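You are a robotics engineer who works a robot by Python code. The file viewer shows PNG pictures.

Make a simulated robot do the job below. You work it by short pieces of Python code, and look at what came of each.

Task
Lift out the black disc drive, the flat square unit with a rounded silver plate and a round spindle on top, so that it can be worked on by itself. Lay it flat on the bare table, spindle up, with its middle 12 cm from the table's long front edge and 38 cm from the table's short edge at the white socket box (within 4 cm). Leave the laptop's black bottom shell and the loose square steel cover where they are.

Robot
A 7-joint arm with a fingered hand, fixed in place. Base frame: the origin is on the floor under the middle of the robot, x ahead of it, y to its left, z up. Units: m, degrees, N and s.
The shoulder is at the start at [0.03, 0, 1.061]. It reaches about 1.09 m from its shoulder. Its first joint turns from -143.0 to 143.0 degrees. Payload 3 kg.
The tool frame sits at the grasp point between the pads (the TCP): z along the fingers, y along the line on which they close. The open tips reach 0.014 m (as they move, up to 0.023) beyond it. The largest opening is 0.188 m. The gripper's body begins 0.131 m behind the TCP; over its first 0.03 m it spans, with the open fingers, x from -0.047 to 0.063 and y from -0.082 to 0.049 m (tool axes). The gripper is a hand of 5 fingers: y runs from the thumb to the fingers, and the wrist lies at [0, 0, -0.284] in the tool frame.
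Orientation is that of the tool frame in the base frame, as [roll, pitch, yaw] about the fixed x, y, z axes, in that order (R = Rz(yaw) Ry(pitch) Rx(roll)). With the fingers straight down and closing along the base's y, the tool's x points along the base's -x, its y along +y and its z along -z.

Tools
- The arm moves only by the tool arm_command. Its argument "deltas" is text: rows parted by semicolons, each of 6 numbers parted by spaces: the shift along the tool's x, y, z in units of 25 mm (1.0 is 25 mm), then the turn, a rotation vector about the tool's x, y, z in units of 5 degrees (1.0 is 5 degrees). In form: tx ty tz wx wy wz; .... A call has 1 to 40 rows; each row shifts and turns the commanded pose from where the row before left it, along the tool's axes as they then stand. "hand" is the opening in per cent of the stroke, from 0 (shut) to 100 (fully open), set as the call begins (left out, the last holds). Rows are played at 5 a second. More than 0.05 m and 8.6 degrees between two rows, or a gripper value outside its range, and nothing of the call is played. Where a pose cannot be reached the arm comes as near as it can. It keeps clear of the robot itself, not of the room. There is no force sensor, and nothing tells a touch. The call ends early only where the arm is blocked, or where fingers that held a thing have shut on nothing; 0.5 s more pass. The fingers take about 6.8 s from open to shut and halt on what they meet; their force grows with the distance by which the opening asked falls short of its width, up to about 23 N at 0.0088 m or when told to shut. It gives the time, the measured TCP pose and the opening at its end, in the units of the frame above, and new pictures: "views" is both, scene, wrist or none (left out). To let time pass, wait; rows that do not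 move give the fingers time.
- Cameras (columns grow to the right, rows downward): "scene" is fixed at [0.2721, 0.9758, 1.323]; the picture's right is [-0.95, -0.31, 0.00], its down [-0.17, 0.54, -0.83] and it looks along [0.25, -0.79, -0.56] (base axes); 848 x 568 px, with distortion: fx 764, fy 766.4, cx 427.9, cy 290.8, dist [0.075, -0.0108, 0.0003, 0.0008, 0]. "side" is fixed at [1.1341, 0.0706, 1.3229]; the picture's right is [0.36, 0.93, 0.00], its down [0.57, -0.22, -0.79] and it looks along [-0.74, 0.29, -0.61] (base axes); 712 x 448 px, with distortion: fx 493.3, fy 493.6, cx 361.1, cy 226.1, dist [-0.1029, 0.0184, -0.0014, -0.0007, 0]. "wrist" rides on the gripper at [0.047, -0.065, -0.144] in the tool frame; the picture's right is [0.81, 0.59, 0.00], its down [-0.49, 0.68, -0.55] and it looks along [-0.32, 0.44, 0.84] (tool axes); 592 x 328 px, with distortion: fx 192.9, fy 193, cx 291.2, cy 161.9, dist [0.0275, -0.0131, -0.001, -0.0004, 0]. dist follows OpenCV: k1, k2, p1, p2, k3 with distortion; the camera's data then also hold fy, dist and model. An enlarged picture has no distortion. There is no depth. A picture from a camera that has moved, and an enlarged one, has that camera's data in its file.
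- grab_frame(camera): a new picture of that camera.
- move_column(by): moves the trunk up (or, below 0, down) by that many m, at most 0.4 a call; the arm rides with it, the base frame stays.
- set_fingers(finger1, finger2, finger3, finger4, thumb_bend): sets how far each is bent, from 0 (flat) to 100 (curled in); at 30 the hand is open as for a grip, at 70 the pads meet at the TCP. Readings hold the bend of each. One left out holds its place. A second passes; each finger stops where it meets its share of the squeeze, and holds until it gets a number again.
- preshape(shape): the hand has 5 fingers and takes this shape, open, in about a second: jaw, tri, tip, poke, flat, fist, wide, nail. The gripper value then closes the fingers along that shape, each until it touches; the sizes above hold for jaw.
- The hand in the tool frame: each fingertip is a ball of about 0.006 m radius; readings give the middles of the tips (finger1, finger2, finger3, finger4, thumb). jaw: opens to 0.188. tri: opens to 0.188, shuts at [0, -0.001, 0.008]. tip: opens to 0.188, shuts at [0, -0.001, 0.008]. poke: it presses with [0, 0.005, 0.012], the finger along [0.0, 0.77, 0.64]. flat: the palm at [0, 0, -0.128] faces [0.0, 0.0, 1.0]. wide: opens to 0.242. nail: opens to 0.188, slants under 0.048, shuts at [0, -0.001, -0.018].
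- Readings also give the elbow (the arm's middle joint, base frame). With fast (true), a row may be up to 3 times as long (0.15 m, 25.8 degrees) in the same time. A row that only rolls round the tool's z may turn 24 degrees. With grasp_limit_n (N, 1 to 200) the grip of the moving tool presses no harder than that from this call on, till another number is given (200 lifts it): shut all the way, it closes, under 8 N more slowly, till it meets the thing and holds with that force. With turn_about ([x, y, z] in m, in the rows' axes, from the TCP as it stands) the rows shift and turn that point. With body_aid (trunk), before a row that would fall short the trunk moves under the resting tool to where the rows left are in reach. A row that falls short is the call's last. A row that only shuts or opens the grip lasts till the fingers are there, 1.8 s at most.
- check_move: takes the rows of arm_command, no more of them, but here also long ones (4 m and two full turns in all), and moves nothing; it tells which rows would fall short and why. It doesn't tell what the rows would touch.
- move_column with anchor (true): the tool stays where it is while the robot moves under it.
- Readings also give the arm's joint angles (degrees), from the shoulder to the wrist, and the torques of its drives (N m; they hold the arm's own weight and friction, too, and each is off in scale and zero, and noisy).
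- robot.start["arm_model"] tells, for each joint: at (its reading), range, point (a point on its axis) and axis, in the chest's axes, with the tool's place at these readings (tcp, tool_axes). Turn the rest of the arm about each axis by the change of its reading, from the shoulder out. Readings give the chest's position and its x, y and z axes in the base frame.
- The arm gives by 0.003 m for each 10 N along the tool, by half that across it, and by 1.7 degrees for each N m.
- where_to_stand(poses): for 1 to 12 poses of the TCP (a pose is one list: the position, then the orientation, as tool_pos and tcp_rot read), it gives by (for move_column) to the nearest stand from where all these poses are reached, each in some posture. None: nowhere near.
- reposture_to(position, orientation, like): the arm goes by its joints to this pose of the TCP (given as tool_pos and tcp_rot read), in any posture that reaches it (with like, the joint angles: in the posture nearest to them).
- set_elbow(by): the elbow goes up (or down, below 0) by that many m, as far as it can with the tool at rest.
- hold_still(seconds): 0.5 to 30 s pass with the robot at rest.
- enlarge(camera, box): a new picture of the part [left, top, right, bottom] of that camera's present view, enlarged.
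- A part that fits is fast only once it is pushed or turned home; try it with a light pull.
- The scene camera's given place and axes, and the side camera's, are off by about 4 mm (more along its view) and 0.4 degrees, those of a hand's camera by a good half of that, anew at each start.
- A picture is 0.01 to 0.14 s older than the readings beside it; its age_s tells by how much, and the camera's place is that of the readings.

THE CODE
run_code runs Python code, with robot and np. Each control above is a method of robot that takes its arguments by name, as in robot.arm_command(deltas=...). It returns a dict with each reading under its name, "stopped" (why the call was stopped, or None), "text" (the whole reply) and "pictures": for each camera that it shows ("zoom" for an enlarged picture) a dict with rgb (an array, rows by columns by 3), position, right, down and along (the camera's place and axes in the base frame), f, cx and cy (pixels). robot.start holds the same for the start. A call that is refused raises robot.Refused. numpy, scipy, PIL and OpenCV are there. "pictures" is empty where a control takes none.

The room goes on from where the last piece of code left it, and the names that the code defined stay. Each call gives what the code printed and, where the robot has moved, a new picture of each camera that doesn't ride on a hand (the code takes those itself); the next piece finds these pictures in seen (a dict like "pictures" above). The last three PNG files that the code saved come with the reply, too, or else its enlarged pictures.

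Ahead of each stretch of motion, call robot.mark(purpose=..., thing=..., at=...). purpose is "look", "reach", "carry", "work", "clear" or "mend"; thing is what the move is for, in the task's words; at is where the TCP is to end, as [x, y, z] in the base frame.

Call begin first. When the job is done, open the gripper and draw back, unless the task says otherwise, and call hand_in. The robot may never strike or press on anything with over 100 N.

Request:
begin()

```text
The code runs in /workdir/runs/start0.
time: 0.0
tool_pos: [0.3701, 0.2658, 0.9347]
tcp_rot: [-179.9, 0.0, 179.9]
finger_gap: 0.1881
shape: jaw
bend: [30.0, 30.0, 30.0, 30.0, 30.0]
fingertips: [[0.0948, -0.0305, 0.0086], [0.0593, 0.0806, 0.0089], [-0.0582, 0.0814, 0.0078], [-0.0949, -0.0312, 0.008], [0.0001, -0.0997, 0.0077]]
joint angles: [-40.3, 11.7, 3.1, 25.8, -7.6, 13.9, -47.6]
joint torques: [-0.05, -12.57, -0.03, -2.98, 0.04, -0.16, 0.03]
elbow: [0.2822, 0.1865, 1.417]
trunk travel left (down, up): [-0.17, 0.32]
chest position: [0.0005, 0.0003, 1.1463]
chest axes: [[1.0, 0.0, 0.0], [0.0, 1.0, 0.0], [0.0, 0.0, 1.0]]
at 0 s; pictures: scene, side
```

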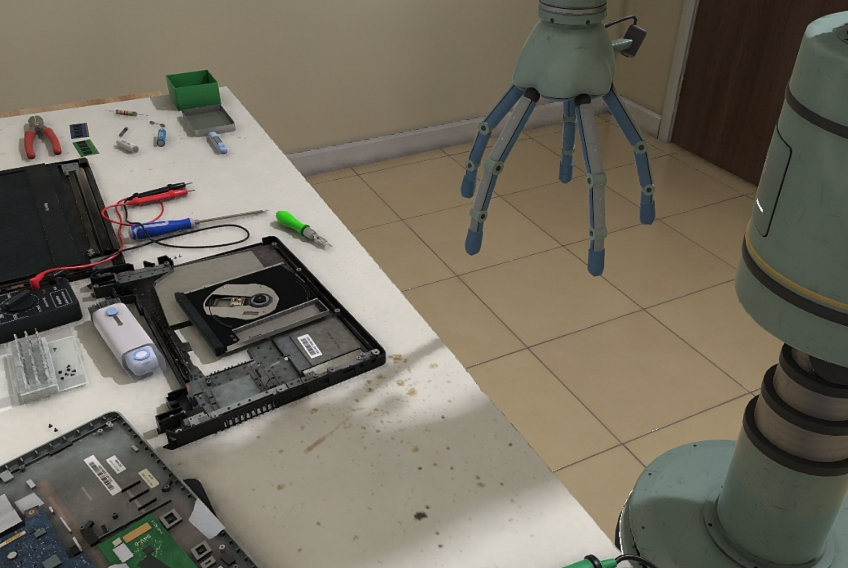

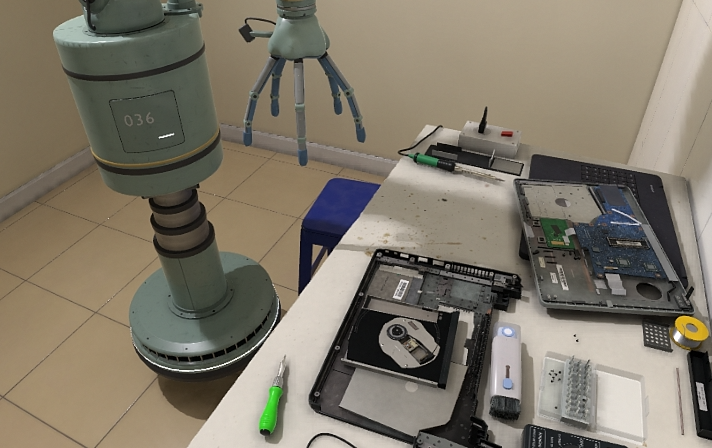

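```python
import cv2, os
from PIL import Image
print(robot.start.keys())
print(robot.start['arm_model'])
def save(p,name,scale=1):
    im=Image.fromarray(p['rgb'].astype(np.uint8))
    if scale!=1: im=im.resize((int(im.width*scale),int(im.height*scale)),Image.LANCZOS)
    im.save(name)
for k,v in robot.start['pictures'].items():
    print(k,{a:b for a,b in v.items() if a!='rgb'})
z1=robot.enlarge(camera='scene',box=[150,230,390,390])['pictures']['zoom']
z2=robot.enlarge(camera='side',box=[320,280,490,420])['pictures']['zoom']
w0=robot.grab_frame(camera='wrist')['pictures']['wrist']
for z in (z1,z2,w0): print(z['rgb'].shape,{a:b for a,b in z.items() if a!='rgb'})
save(z1,'z1.png');save(z2,'z2.png');save(w0,'w0.png',2)
```

```text
dict_keys(['stopped', 'text', 'time', 'tool_pos', 'tcp_rot', 'finger_gap', 'shape', 'bend', 'fingertips', 'joint angles', 'joint torques', 'elbow', 'trunk travel left (down, up)', 'chest position', 'chest axes', 'pictures', 'arm_model'])
{'at': [-40.31, 11.71, 3.08, 25.81, -7.57, 13.9, -47.58], 'range': [[-141.0, 141.0], [-24.0, 37.0], [-36.0, 36.0], [-17.0, 37.0], [-164.0, 164.0], [-39.0, 39.0], [-172.0, 172.0]], 'point': [[0.03, 0.0, -0.085], [0.0577, 0.0235, 0.115], [0.113, 0.0661, 0.214], [0.2799, 0.1844, 0.2725], [0.3097, 0.2116, 0.2272], [0.369, 0.2658, 0.0727], [0.369, 0.2658, 0.0127]], 'axis': [[0.0, 0.0, -1.0], [-1.9407, 2.2877, 0.0], [1.2474, 1.0582, -1.1507], [-2.3843, 3.1925, 0.3511], [0.4913, 0.449, -0.7464], [-2.0237, 2.2146, 0.0002], [0.0001, 0.0001, -1.0]], 'slides': [False, False, False, False, False, False, False], 'tcp': [0.369, 0.2659, -0.2111], 'tool_axes': [[-1.0, 0.0, -0.0001], [0.0, 1.0, 0.0001], [0.0001, 0.0001, -1.0]]}
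scene {'position': array([0.2721, 0.9758, 1.323 ]), 'right': array([-0.9514, -0.3079,  0.    ]), 'down': array([-0.1735,  0.5361, -0.8261]), 'along': array([ 0.2543, -0.786 , -0.5635]), 'f': 764.0, 'cx': 427.9, 'cy': 290.8, 'fy': 766.4, 'dist': array([ 0.075 , -0.0108,  0.0003,  0.0008,  0.    ]), 'model': 'radial', 'age_s': 0.024}
wrist {'position': array([0.322 , 0.2014, 1.0788]), 'right': array([-0.8087,  0.5883, -0.0017]), 'down': array([0.4917, 0.6774, 0.5472]), 'along': array([ 0.3229,  0.4417, -0.8371]), 'f': 192.9, 'cx': 291.2, 'cy': 161.9, 'fy': 193.0, 'dist': array([ 0.0275, -0.0131, -0.001 , -0.0004,  0.    ]), 'model': 'radial', 'age_s': 0.036}
side {'position': array([1.1341, 0.0706, 1.3229]), 'right': array([0.3649, 0.931 , 0.    ]), 'down': array([ 0.5703, -0.2235, -0.7904]), 'along': array([-0.7359,  0.2884, -0.6126]), 'f': 493.3, 'cx': 361.1, 'cy': 226.1, 'fy': 493.6, 'dist': array([-0.1029,  0.0184, -0.0014, -0.0007,  0.    ]), 'model': 'radial', 'age_s': 0.045}
(572, 848, 3) {'position': array([0.2721, 0.9758, 1.323 ]), 'right': array([-0.9514, -0.3079,  0.    ]), 'down': array([-0.1735,  0.5361, -0.8261]), 'along': array([ 0.2543, -0.786 , -0.5635]), 'f': 2726.6, 'cx': 983.0, 'cy': 217.7, 'age_s': 0.024}
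(449, 712, 3) {'position': array([1.1341, 0.0706, 1.3229]), 'right': array([0.3649, 0.931 , 0.    ]), 'down': array([ 0.5703, -0.2235, -0.7904]), 'along': array([-0.7359,  0.2884, -0.6126]), 'f': 1529.8, 'cx': 215.6, 'cy': -167.7, 'age_s': 0.045}
(328, 592, 3) {'position': array([0.322 , 0.2014, 1.0788]), 'right': array([-0.8087,  0.5883, -0.0017]), 'down': array([0.4917, 0.6774, 0.5472]), 'along': array([ 0.3229,  0.4417, -0.8371]), 'f': 192.9, 'cx': 291.2, 'cy': 161.9, 'fy': 193.0, 'dist': array([ 0.0275, -0.0131, -0.001 , -0.0004,  0.    ]), 'model': 'radial', 'age_s': 0.036}
at 0 s; pictures: z1.png, z2.png, w0.png
```

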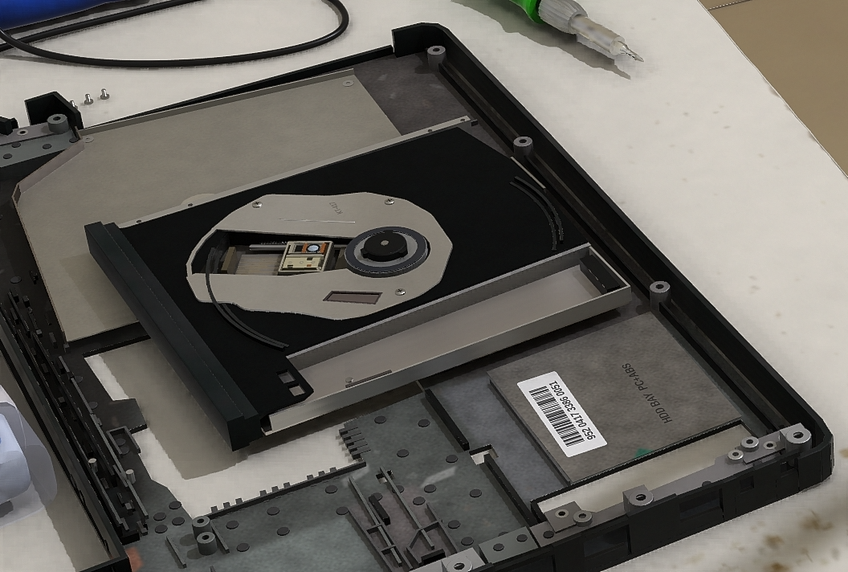

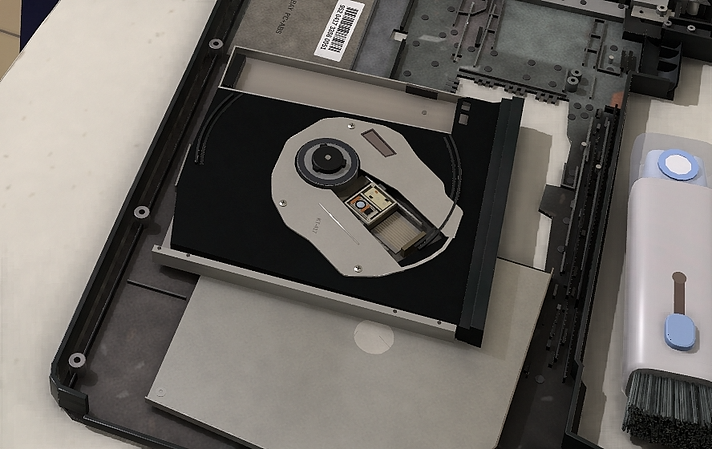

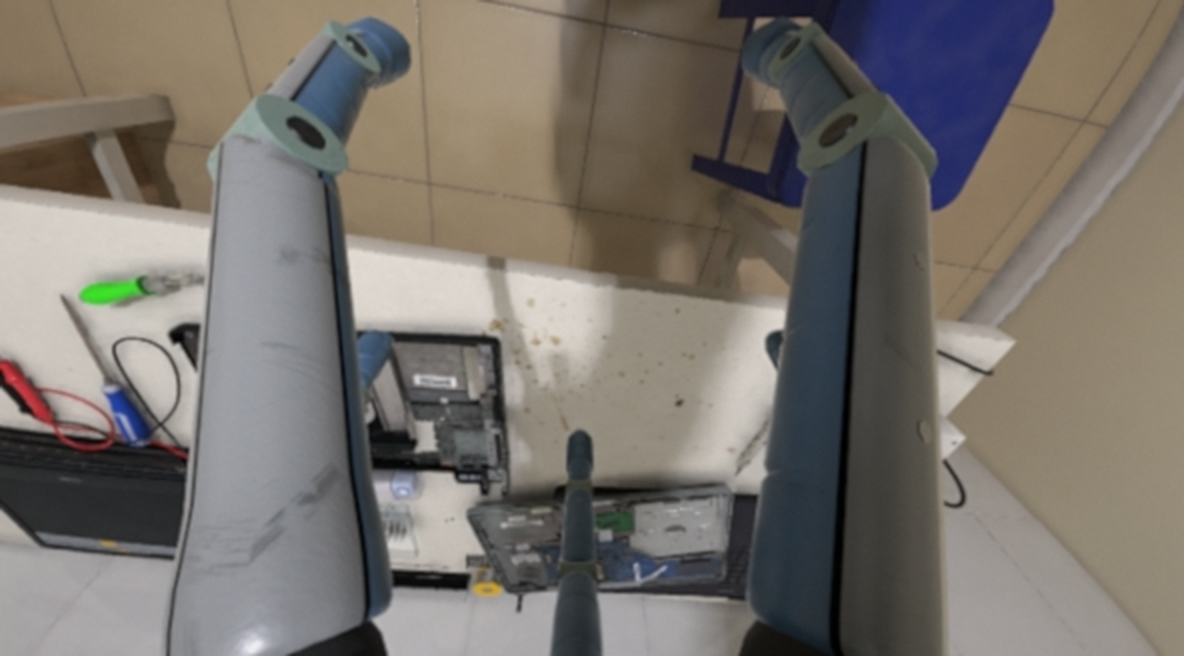

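```python
from scipy.spatial.transform import Rotation as Rot
def ray(p,u,v):
    if 'dist' in p and p.get('dist') is not None:
        K=np.array([[p['f'],0,p['cx']],[0,p.get('fy',p['f']),p['cy']],[0,0,1]])
        x,y=cv2.undistortPointsIter(np.array([[[u,v]]],float),K,np.array(p['dist'],float),None,None,(3,100,1e-9))[0,0]
    else:
        x,y=(u-p['cx'])/p['f'],(v-p['cy'])/p.get('fy',p['f'])
    d=x*np.array(p['right'])+y*np.array(p['down'])+np.array(p['along'])
    return np.array(p['position'],float),d/np.linalg.norm(d)
def proj(p,P):
    P=np.atleast_2d(P)-p['position']
    c=np.stack([P@p['right'],P@p['down'],P@p['along']],1)
    K=np.array([[p['f'],0,p['cx']],[0,p.get('fy',p['f']),p['cy']],[0,0,1]])
    d=np.array(p['dist'],float) if 'dist' in p else np.zeros(5)
    return cv2.projectPoints(c,np.zeros(3),np.zeros(3),K,d)[0][:,0]
def tri(*obs):
    A=np.zeros((3,3));b=np.zeros(3);rs=[]
    for p,u,v in obs:
        o,d=ray(p,u,v);M=np.eye(3)-np.outer(d,d);A+=M;b+=M@o;rs.append((o,M))
    X=np.linalg.solve(A,b)
    return X,[float(np.linalg.norm(M@(X-o))) for o,M in rs]
def onz(p,u,v,z):
    o,d=ray(p,u,v);return o+d*(z-o[2])/d[2]
np.set_printoptions(precision=4,suppress=True)
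pairs={'spindle':((385,242),(327,156)),'screw1':((401,292),(351,126)),'screw2':((391,200),(283,203)),'screw3':((258,204),(358,268)),
'boss1':((659,287),(216,44)),'boss2':((523,142),(141,212)),'boss3':((436,50),(77,360)),'corner_ch':((629,286),(235,47)),'rail_corner':((468,116),(153,246)),'coverhole':((348,83),(161,392))}
for k,(a,b) in pairs.items(): print(k,*tri((z1,*a),(z2,*b)))
S0=robot.start['pictures']['scene'];D0=robot.start['pictures']['side']
z3=robot.enlarge(camera='scene',box=[165,250,340,366])['pictures']['zoom']
z4=robot.enlarge(camera='side',box=[330,295,480,393])['pictures']['zoom']
z5=robot.enlarge(camera='side',box=[370,90,570,215])['pictures']['zoom']
save(z3,'z3.png',1.5);save(z4,'z4.png',2);save(z5,'z5.png',1.5)
```

```text
spindle [0.7177 0.2882 0.7723] [0.0009031582838056251, 0.0009031582838056252]
screw1 [0.7016 0.3082 0.7677] [0.001084980249143203, 0.0010849802491430423]
screw2 [0.7318 0.2595 0.7685] [0.0015274845948415208, 0.0015274845948413582]
screw3 [0.7763 0.2761 0.7686] [0.000963311152228162, 0.000963311152228122]
boss1 [0.6216 0.2703 0.7613] [0.001501232725238274, 0.0015012327252384315]
boss2 [0.7082 0.1999 0.7619] [0.0013436620262928724, 0.0013436620262930275]
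boss3 [0.7707 0.1501 0.7628] [0.0014395608130521802, 0.0014395608130521797]
corner_ch [0.6299 0.2773 0.7645] [0.0016401337548068056, 0.0016401337548070036]
rail_corner [0.7319 0.1975 0.7675] [0.0013064847727799996, 0.0013064847727802167]
coverhole [0.7952 0.1782 0.7592] [0.0013370935743839865, 0.00133709357438389]
at 0 s; pictures: z3.png, z4.png, z5.png
```

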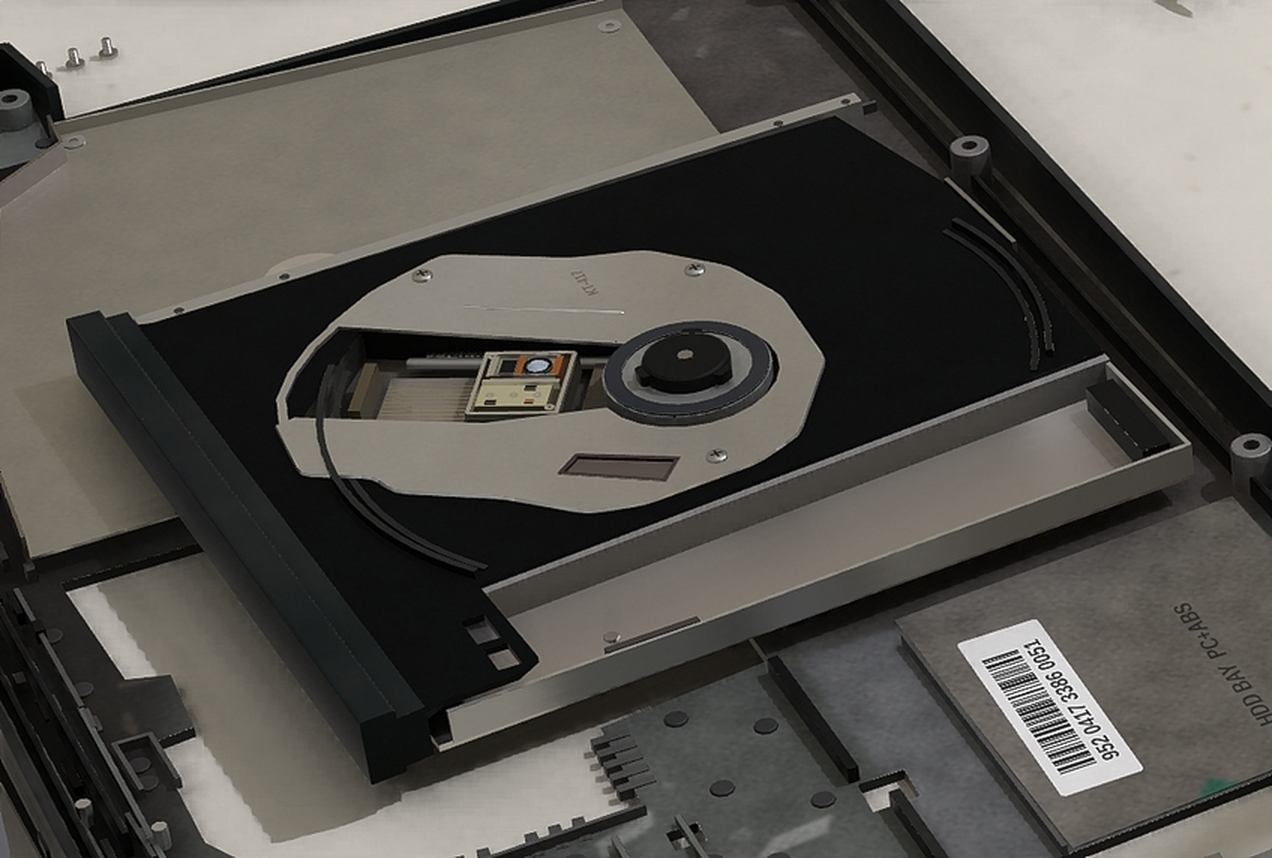

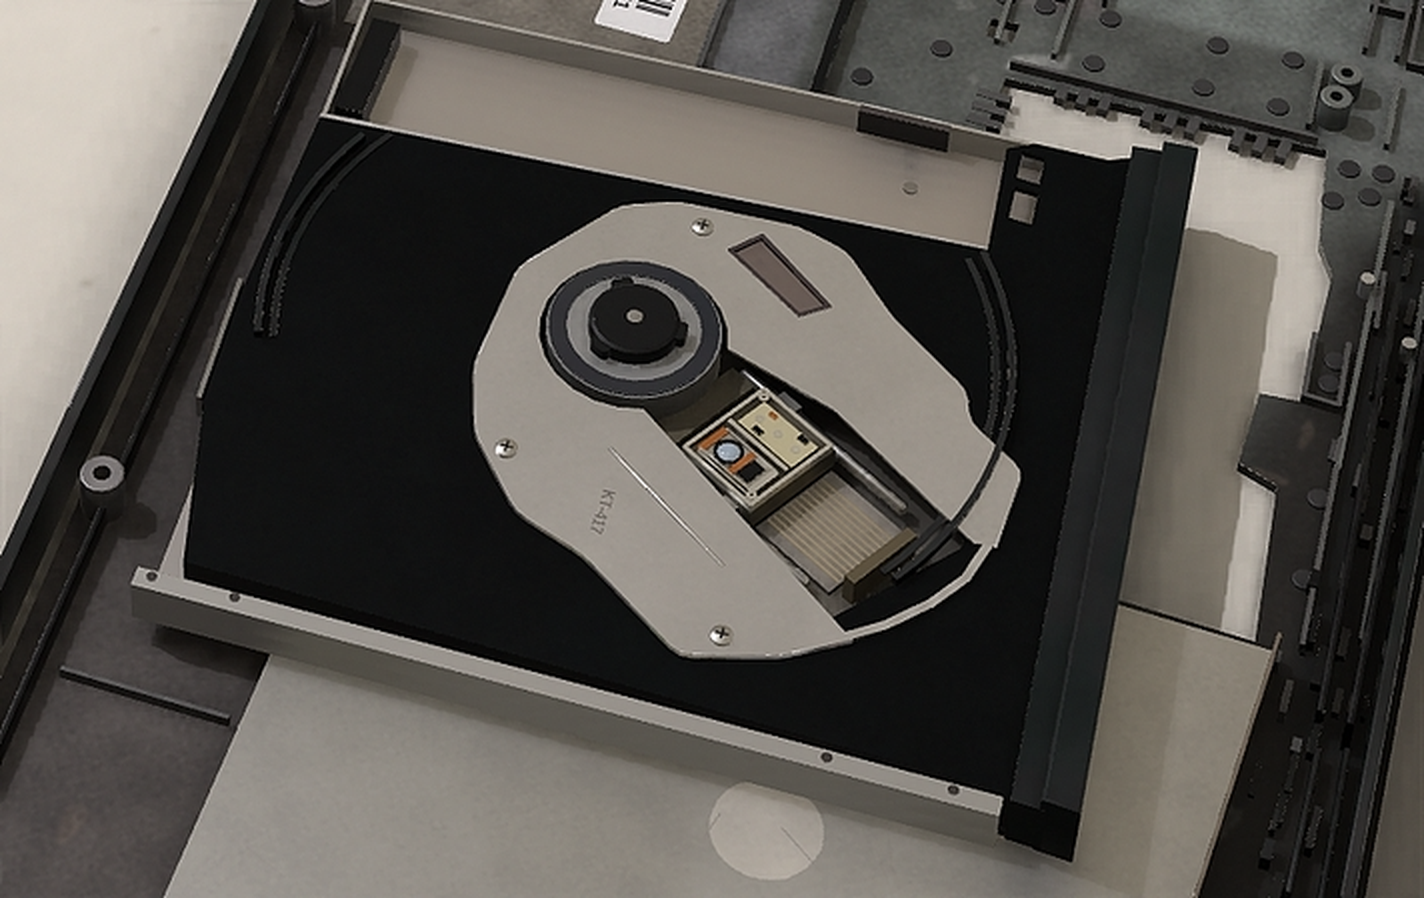

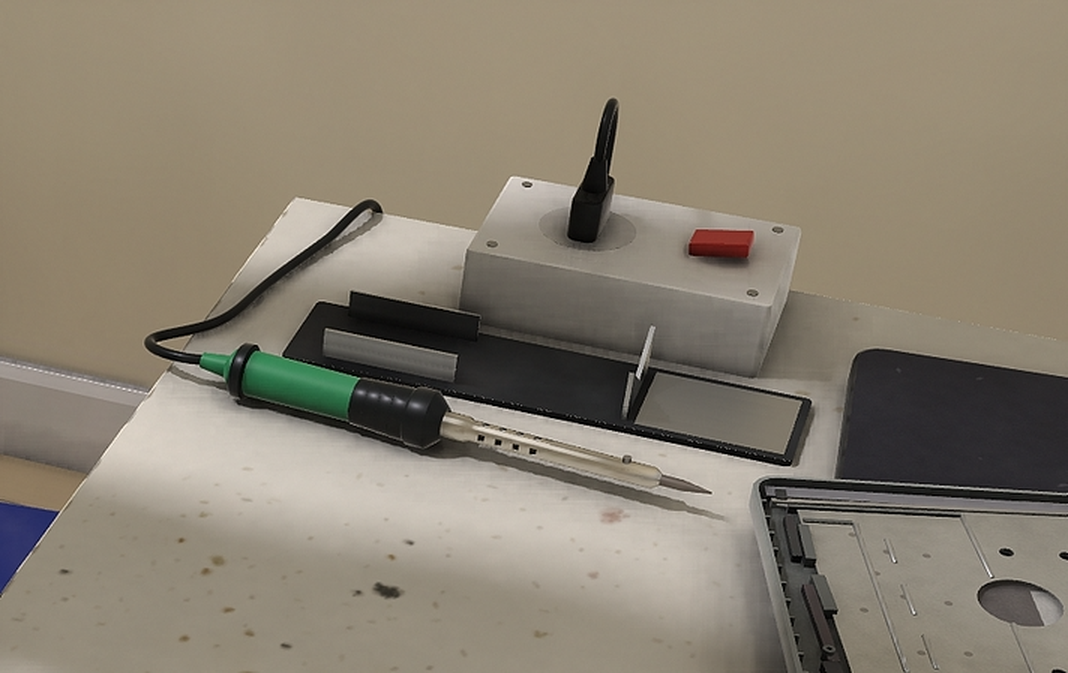

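```python
def a3(u,v): return (z3,(u+.5)/1.5-.5,(v+.5)/1.5-.5)
def a4(u,v): return (z4,(u+.5)/2-.5,(v+.5)/2-.5)
def a5(u,v): return (z5,(u+.5)/1.5-.5,(v+.5)/1.5-.5)
pairs={'spindle':((684,354),(635,316)),'screw1':((716,456),(702,226)),'screw2':((694,269),(505,447)),'screw3':((421,274),(721,634)),
'railhole1':((846,101),(151,576)),'railhole2':((778,123),(234,597)),'railhole3':((284,276),(826,757)),'railhole4':((178,310),(953,790)),
'rail_corner':((855,94),(131,582)),'ch_corner':((1191,444),(369,1)),'ch_inner':((1106,357),(322,116)),
'bez_top_a':((66,319),(1078,808)),'bez_top_b':((361,722),(1197,146)),'bez_bot_a':((78,374),(1072,861)),
'ch_rivet':((611,637),(910,187)),'boss2':((969,146),(101,471)),'cover_corner':((29,558),(1274,650)),
}
P={}
for k,(a,b) in pairs.items():
    P[k],e=tri(a3(*a),a4(*b));print(k,P[k],round(e[0],4))
z6=robot.enlarge(camera='scene',box=[270,330,630,568])['pictures']['zoom']
z7=robot.enlarge(camera='side',box=[320,160,520,285])['pictures']['zoom']
save(z6,'z6.png',1.5);save(z7,'z7.png',2)
```

```text
spindle [0.718  0.2884 0.7721] 0.001
screw1 [0.7017 0.3084 0.768 ] 0.0009
screw2 [0.7319 0.2597 0.7684] 0.001
screw3 [0.7766 0.2761 0.7688] 0.0007
railhole1 [0.7332 0.1996 0.7669] 0.0014
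railhole2 [0.7416 0.2102 0.7669] 0.0013
railhole3 [0.8008 0.2818 0.7671] 0.0006
railhole4 [0.8128 0.2967 0.7671] 0.0005
rail_corner [0.7329 0.1965 0.7666] 0.0014
ch_corner [0.6295 0.2772 0.7644] 0.0018
ch_inner [0.6532 0.2592 0.7657] 0.0015
bez_top_a [0.825  0.3105 0.7717] 0.0001
bez_top_b [0.7186 0.3925 0.7707] 0.0005
bez_bot_a [0.8256 0.3103 0.7597] 0.0004
ch_rivet [0.7004 0.3487 0.7596] 0.0007
boss2 [0.7082 0.2002 0.7624] 0.0013
cover_corner [0.8041 0.3579 0.7586] 0.0002
at 0 s; pictures: z6.png, z7.png
```

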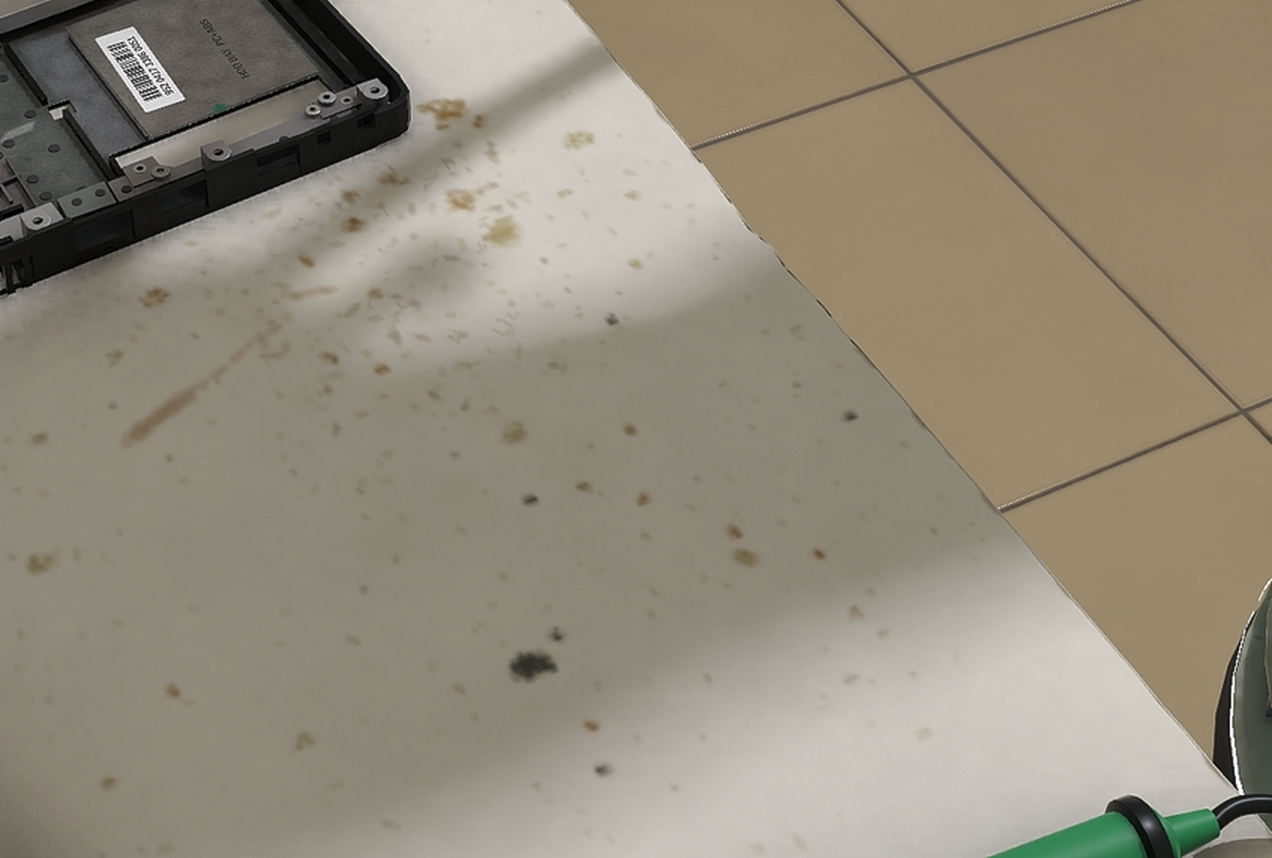

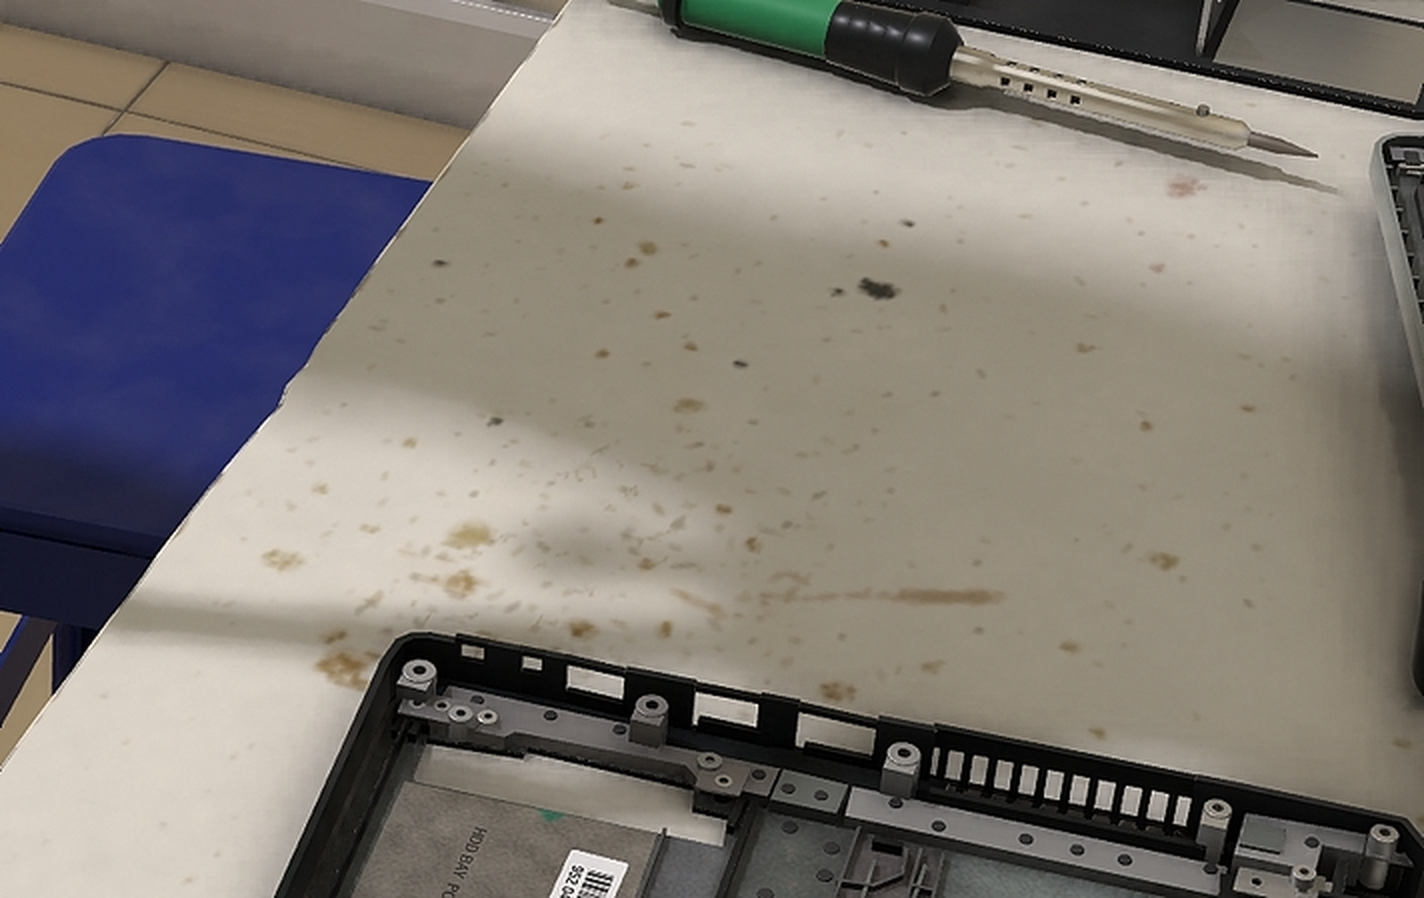

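```python
def a6(u,v): return (z6,(u+.5)/1.5-.5,(v+.5)/1.5-.5)
def a7(u,v): return (z7,(u+.5)/2-.5,(v+.5)/2-.5)
st={'big':((532,665),(877,289)),'s1':((531,499),(740,363)),'s2':((850,415),(440,263)),'s3':((612,319),(495,421)),'s4':((602,769),(908,223)),'s5':((819,553),(598,220)),'s6':((353,224),(582,629)),'s7':((173,691),(1146,426)),'s8':((154,296),(837,691))}
for k,(a,b) in st.items():
    P[k],e=tri(a6(*a),a7(*b));print(k,P[k],round(e[0],4), proj(w0,P[k])*2)
zt=0.745
print('corner',onz(*a5(296,197),zt), onz(w0,1016/2,341/2,zt), tri(a5(296,197),(w0,1016/2,341/2)))
for q in [(380,211),(470,228),(800,291),(1060,337)]: print('short',onz(*a5(*q),zt))
for q in [(568,0),(440,172),(200,500),(10,755)]: print('front side',onz(*a7(*q),zt))
for q in [(570,0),(693,150),(998,510),(1213,762)]: print('front scene',onz(*a6(*q),zt))
print(onz(S0,229,87,zt))
def ortho(p,z,x0,x1,y0,y1,res):
    xs=np.arange(x0,x1,res);ys=np.arange(y1,y0,-res)
    X,Y=np.meshgrid(xs,ys);pts=np.stack([X.ravel(),Y.ravel(),np.full(X.size,z)],1)
    uv=proj(p,pts).astype(np.float32).reshape(*X.shape,2)
    return cv2.remap(p['rgb'].astype(np.uint8),uv[...,0],uv[...,1],cv2.INTER_CUBIC)
im=np.hstack([ortho(S0,zt,0.05,0.95,0.05,0.95,0.00125),ortho(D0,zt,0.05,0.95,0.05,0.95,0.00125)])
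Image.fromarray(im).save('o.png')
```

```text
big [0.4247 0.53   0.7496] 0.0011 [[676.7664 402.9856]]
s1 [0.4432 0.4759 0.7501] 0.0013 [[639.1581 382.0428]]
s2 [0.3657 0.4173 0.7499] 0.0018 [[675.014  311.4664]]
s3 [0.4427 0.4006 0.7504] 0.0016 [[601.6762 337.7855]]
s4 [0.3976 0.5555 0.7495] 0.0011 [[707.6385 405.8889]]
s5 [0.3621 0.4702 0.7497] 0.0015 [[702.3166 344.3989]]
s6 [0.5325 0.3849 0.7509] 0.0013 [[526.1388 367.9365]]
s7 [0.5106 0.5664 0.7498] 0.0006 [[631.1699 448.1615]]
s8 [0.5779 0.4338 0.7511] 0.0009 [[523.8188 411.2235]]
corner [0.0972 0.6616 0.745 ] [0.0955 0.6627 0.745 ] (array([0.0954, 0.6628, 0.7444]), [0.0004314857202521745, 0.00043148572025215664])
short [0.1263 0.6934 0.745 ]
short [0.1588 0.7256 0.745 ]
short [0.2723 0.8374 0.745 ]
short [0.3527 0.9216 0.745 ]
front side [0.2357 0.521  0.745 ]
front side [0.3161 0.4404 0.745 ]
front side [0.4415 0.3159 0.745 ]
front side [0.5196 0.2374 0.745 ]
front scene [0.5049 0.2435 0.745 ]
front scene [0.4414 0.3092 0.745 ]
front scene [0.3176 0.4336 0.745 ]
front scene [0.25   0.5011 0.745 ]
[ 1.1838 -0.4411  0.745 ]
at 0 s; pictures: o.png
```

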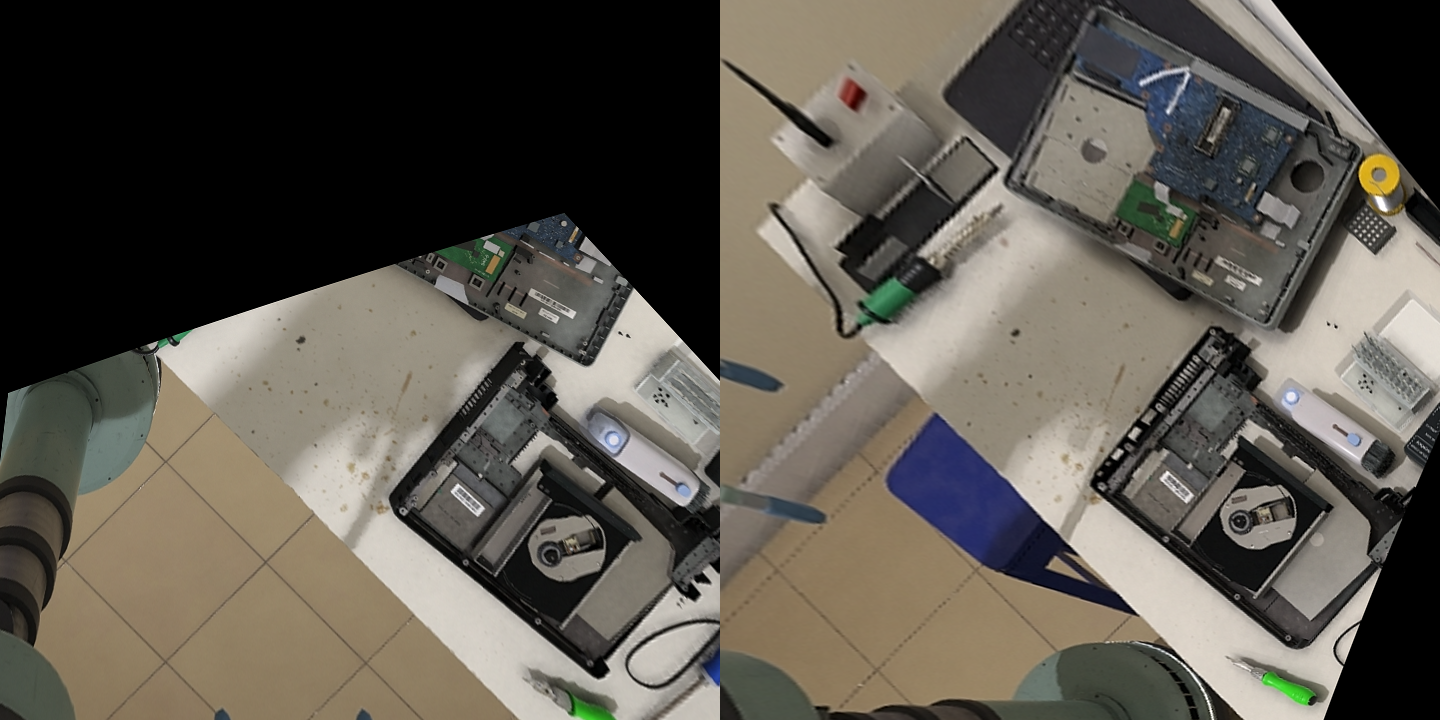

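```python
zt=0.75
C=onz(*a5(296,197),zt);print('corner',C,onz(w0,1016/2,341/2,zt))
sh=np.array([onz(*a5(*q),zt) for q in [(296,197),(380,211),(470,228),(800,291),(1060,337)]])
fr=np.array([onz(*a7(*q),zt) for q in [(568,0),(440,172),(200,500),(10,755)]]+[onz(*a6(*q),zt) for q in [(570,0),(693,150),(998,510),(1213,762)]]+[C])
print(sh,fr)
def line(p):
    m=p.mean(0);d=np.linalg.svd(p-m)[2][0];return m,d
ms,ds=line(sh);mf,df=line(fr)
ds*=np.sign(ds[0]);df*=np.sign(df[0])
print(np.degrees(np.arctan2(ds[1],ds[0])),np.degrees(np.arctan2(df[1],df[0])))
nin=np.array([-df[1],df[0],0])
T=C+0.38*df+0.12*nin
print('target',T,(T-mf)@nin)
R0=Rot.from_euler('xyz',robot.start['tcp_rot'],degrees=True)
tips=R0.apply(robot.start['fingertips'])+robot.start['tool_pos']
print(tips)
z8=robot.enlarge(camera='scene',box=[430,110,700,290])['pictures']['zoom']
z9=robot.enlarge(camera='side',box=[200,45,410,177])['pictures']['zoom']
def mark(p,pts,name,scale=1.5,r=0.006):
    im=cv2.resize(p['rgb'].astype(np.uint8),None,fx=scale,fy=scale,interpolation=cv2.INTER_CUBIC).copy()
    for X,q in zip(pts,proj(p,pts)):
        q=(q+.5)*scale-.5
        rr=r*p['f']/((X-p['position'])@p['along'])*scale
        cv2.circle(im,(int(round(q[0]*16)),int(round(q[1]*16))),int(rr*16),(255,0,0),1,cv2.LINE_AA,4)
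    Image.fromarray(im).save(name)
mark(z8,tips,'z8.png');mark(z9,tips,'z9.png',2)
```

```text
corner [0.1062 0.6565 0.75  ] [0.0989 0.6558 0.75  ]
[[0.1062 0.6565 0.75  ]
 [0.135  0.688  0.75  ]
 [0.1672 0.7199 0.75  ]
 [0.2798 0.8308 0.75  ]
 [0.3595 0.9142 0.75  ]] [[0.2435 0.5171 0.75  ]
 [0.3232 0.4372 0.75  ]
 [0.4475 0.3138 0.75  ]
 [0.5249 0.2359 0.75  ]
 [0.5029 0.2498 0.75  ]
 [0.44   0.3149 0.75  ]
 [0.3172 0.4383 0.75  ]
 [0.2502 0.5052 0.75  ]
 [0.1062 0.6565 0.75  ]]
45.25998947849256 -45.26485036797613
target [0.4589 0.471  0.75  ] 0.12149764436927904
[[0.2752 0.2355 0.9262]
 [0.3109 0.3465 0.9257]
 [0.4284 0.3471 0.9268]
 [0.4649 0.2344 0.9268]
 [0.3698 0.1661 0.9272]]
at 0 s; pictures: z8.png, z9.png
```

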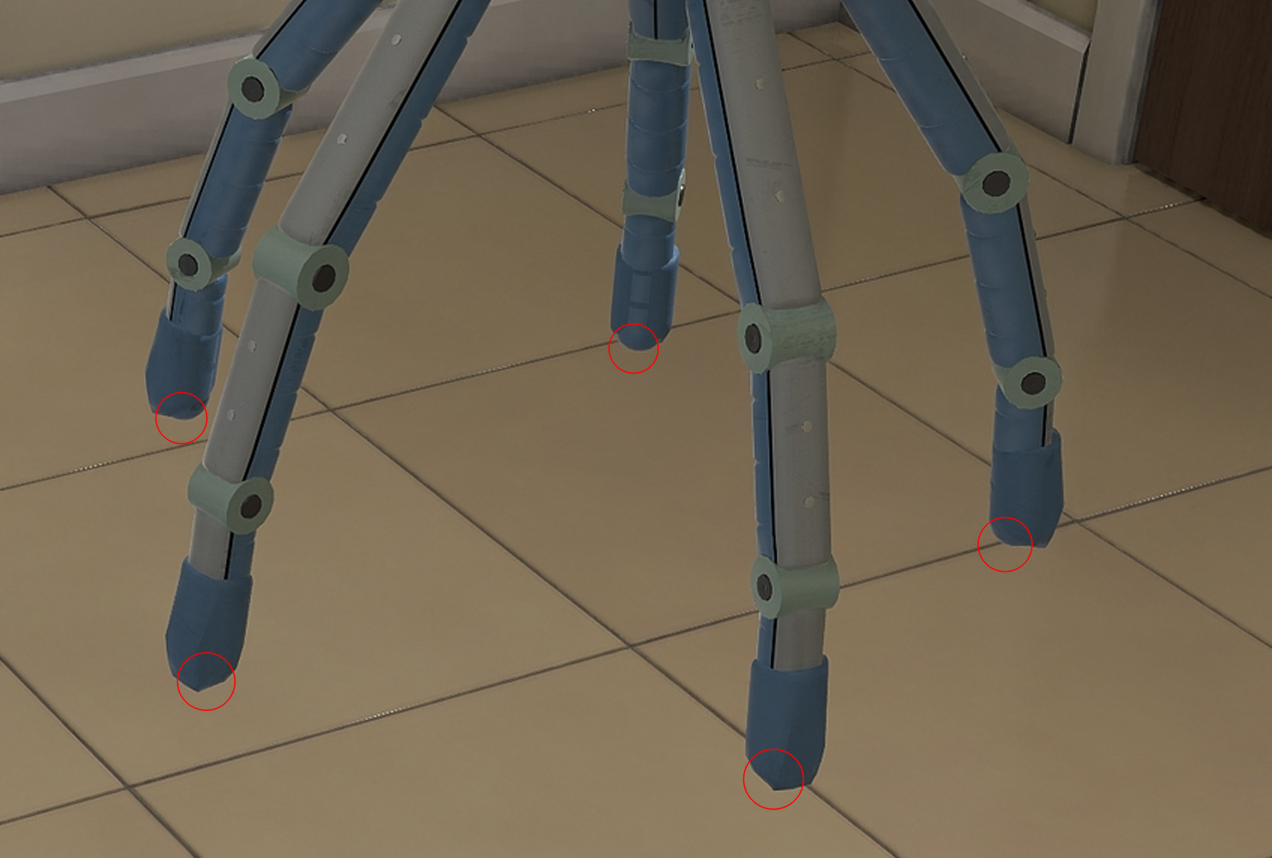

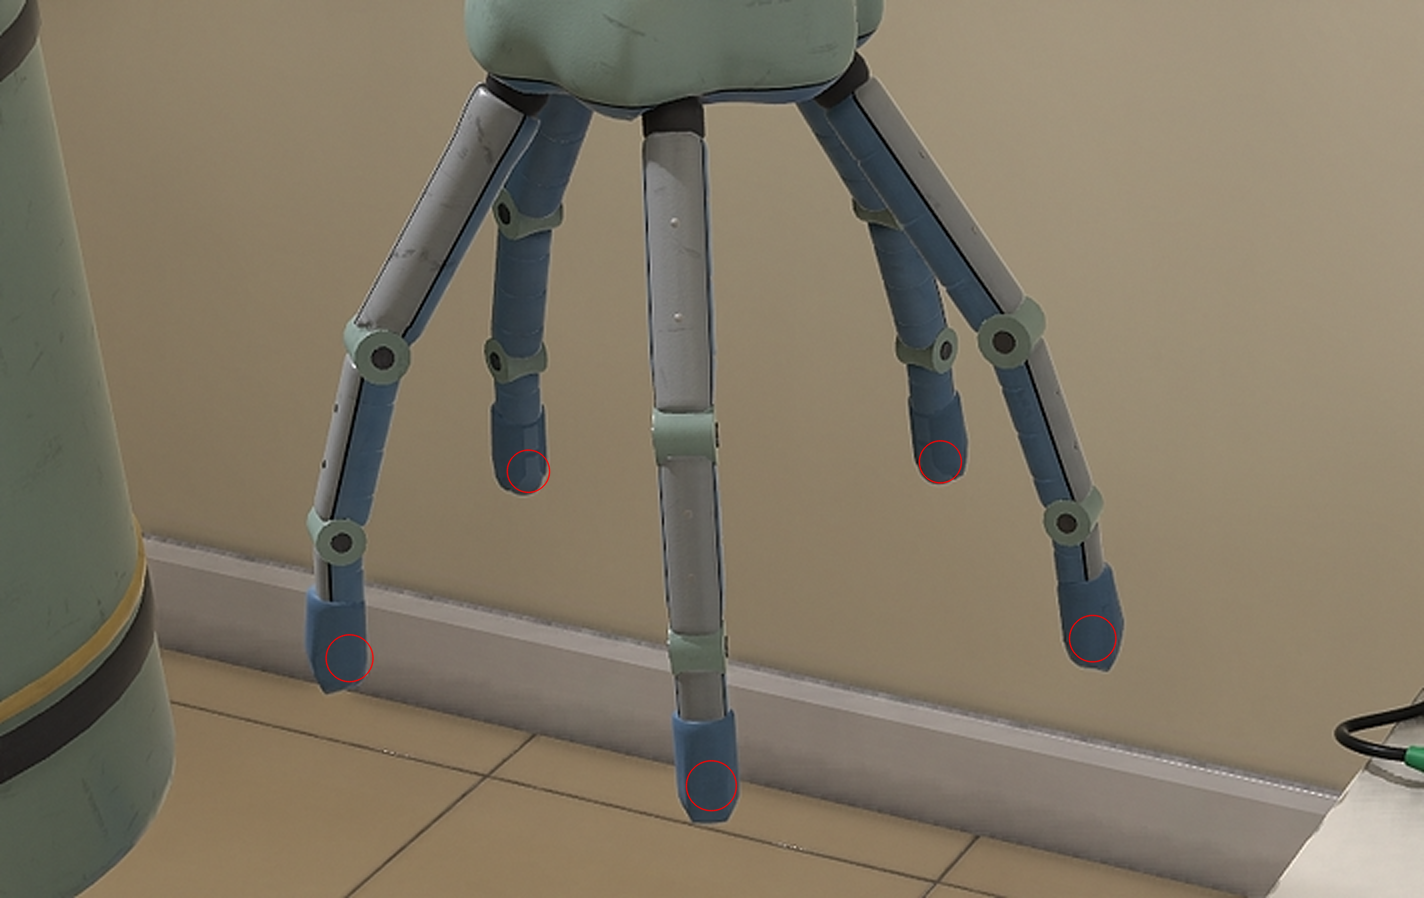

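```python
za=robot.enlarge(camera='scene',box=[205,290,345,384])['pictures']['zoom']
zb=robot.enlarge(camera='side',box=[355,265,475,340])['pictures']['zoom']
zc=robot.enlarge(camera='side',box=[235,100,375,175])['pictures']['zoom']
save(za,'za.png',1.5);save(zb,'zb.png',2);save(zc,'zc.png',2)
```

```text
at 0 s; pictures: za.png, zb.png, zc.png
```

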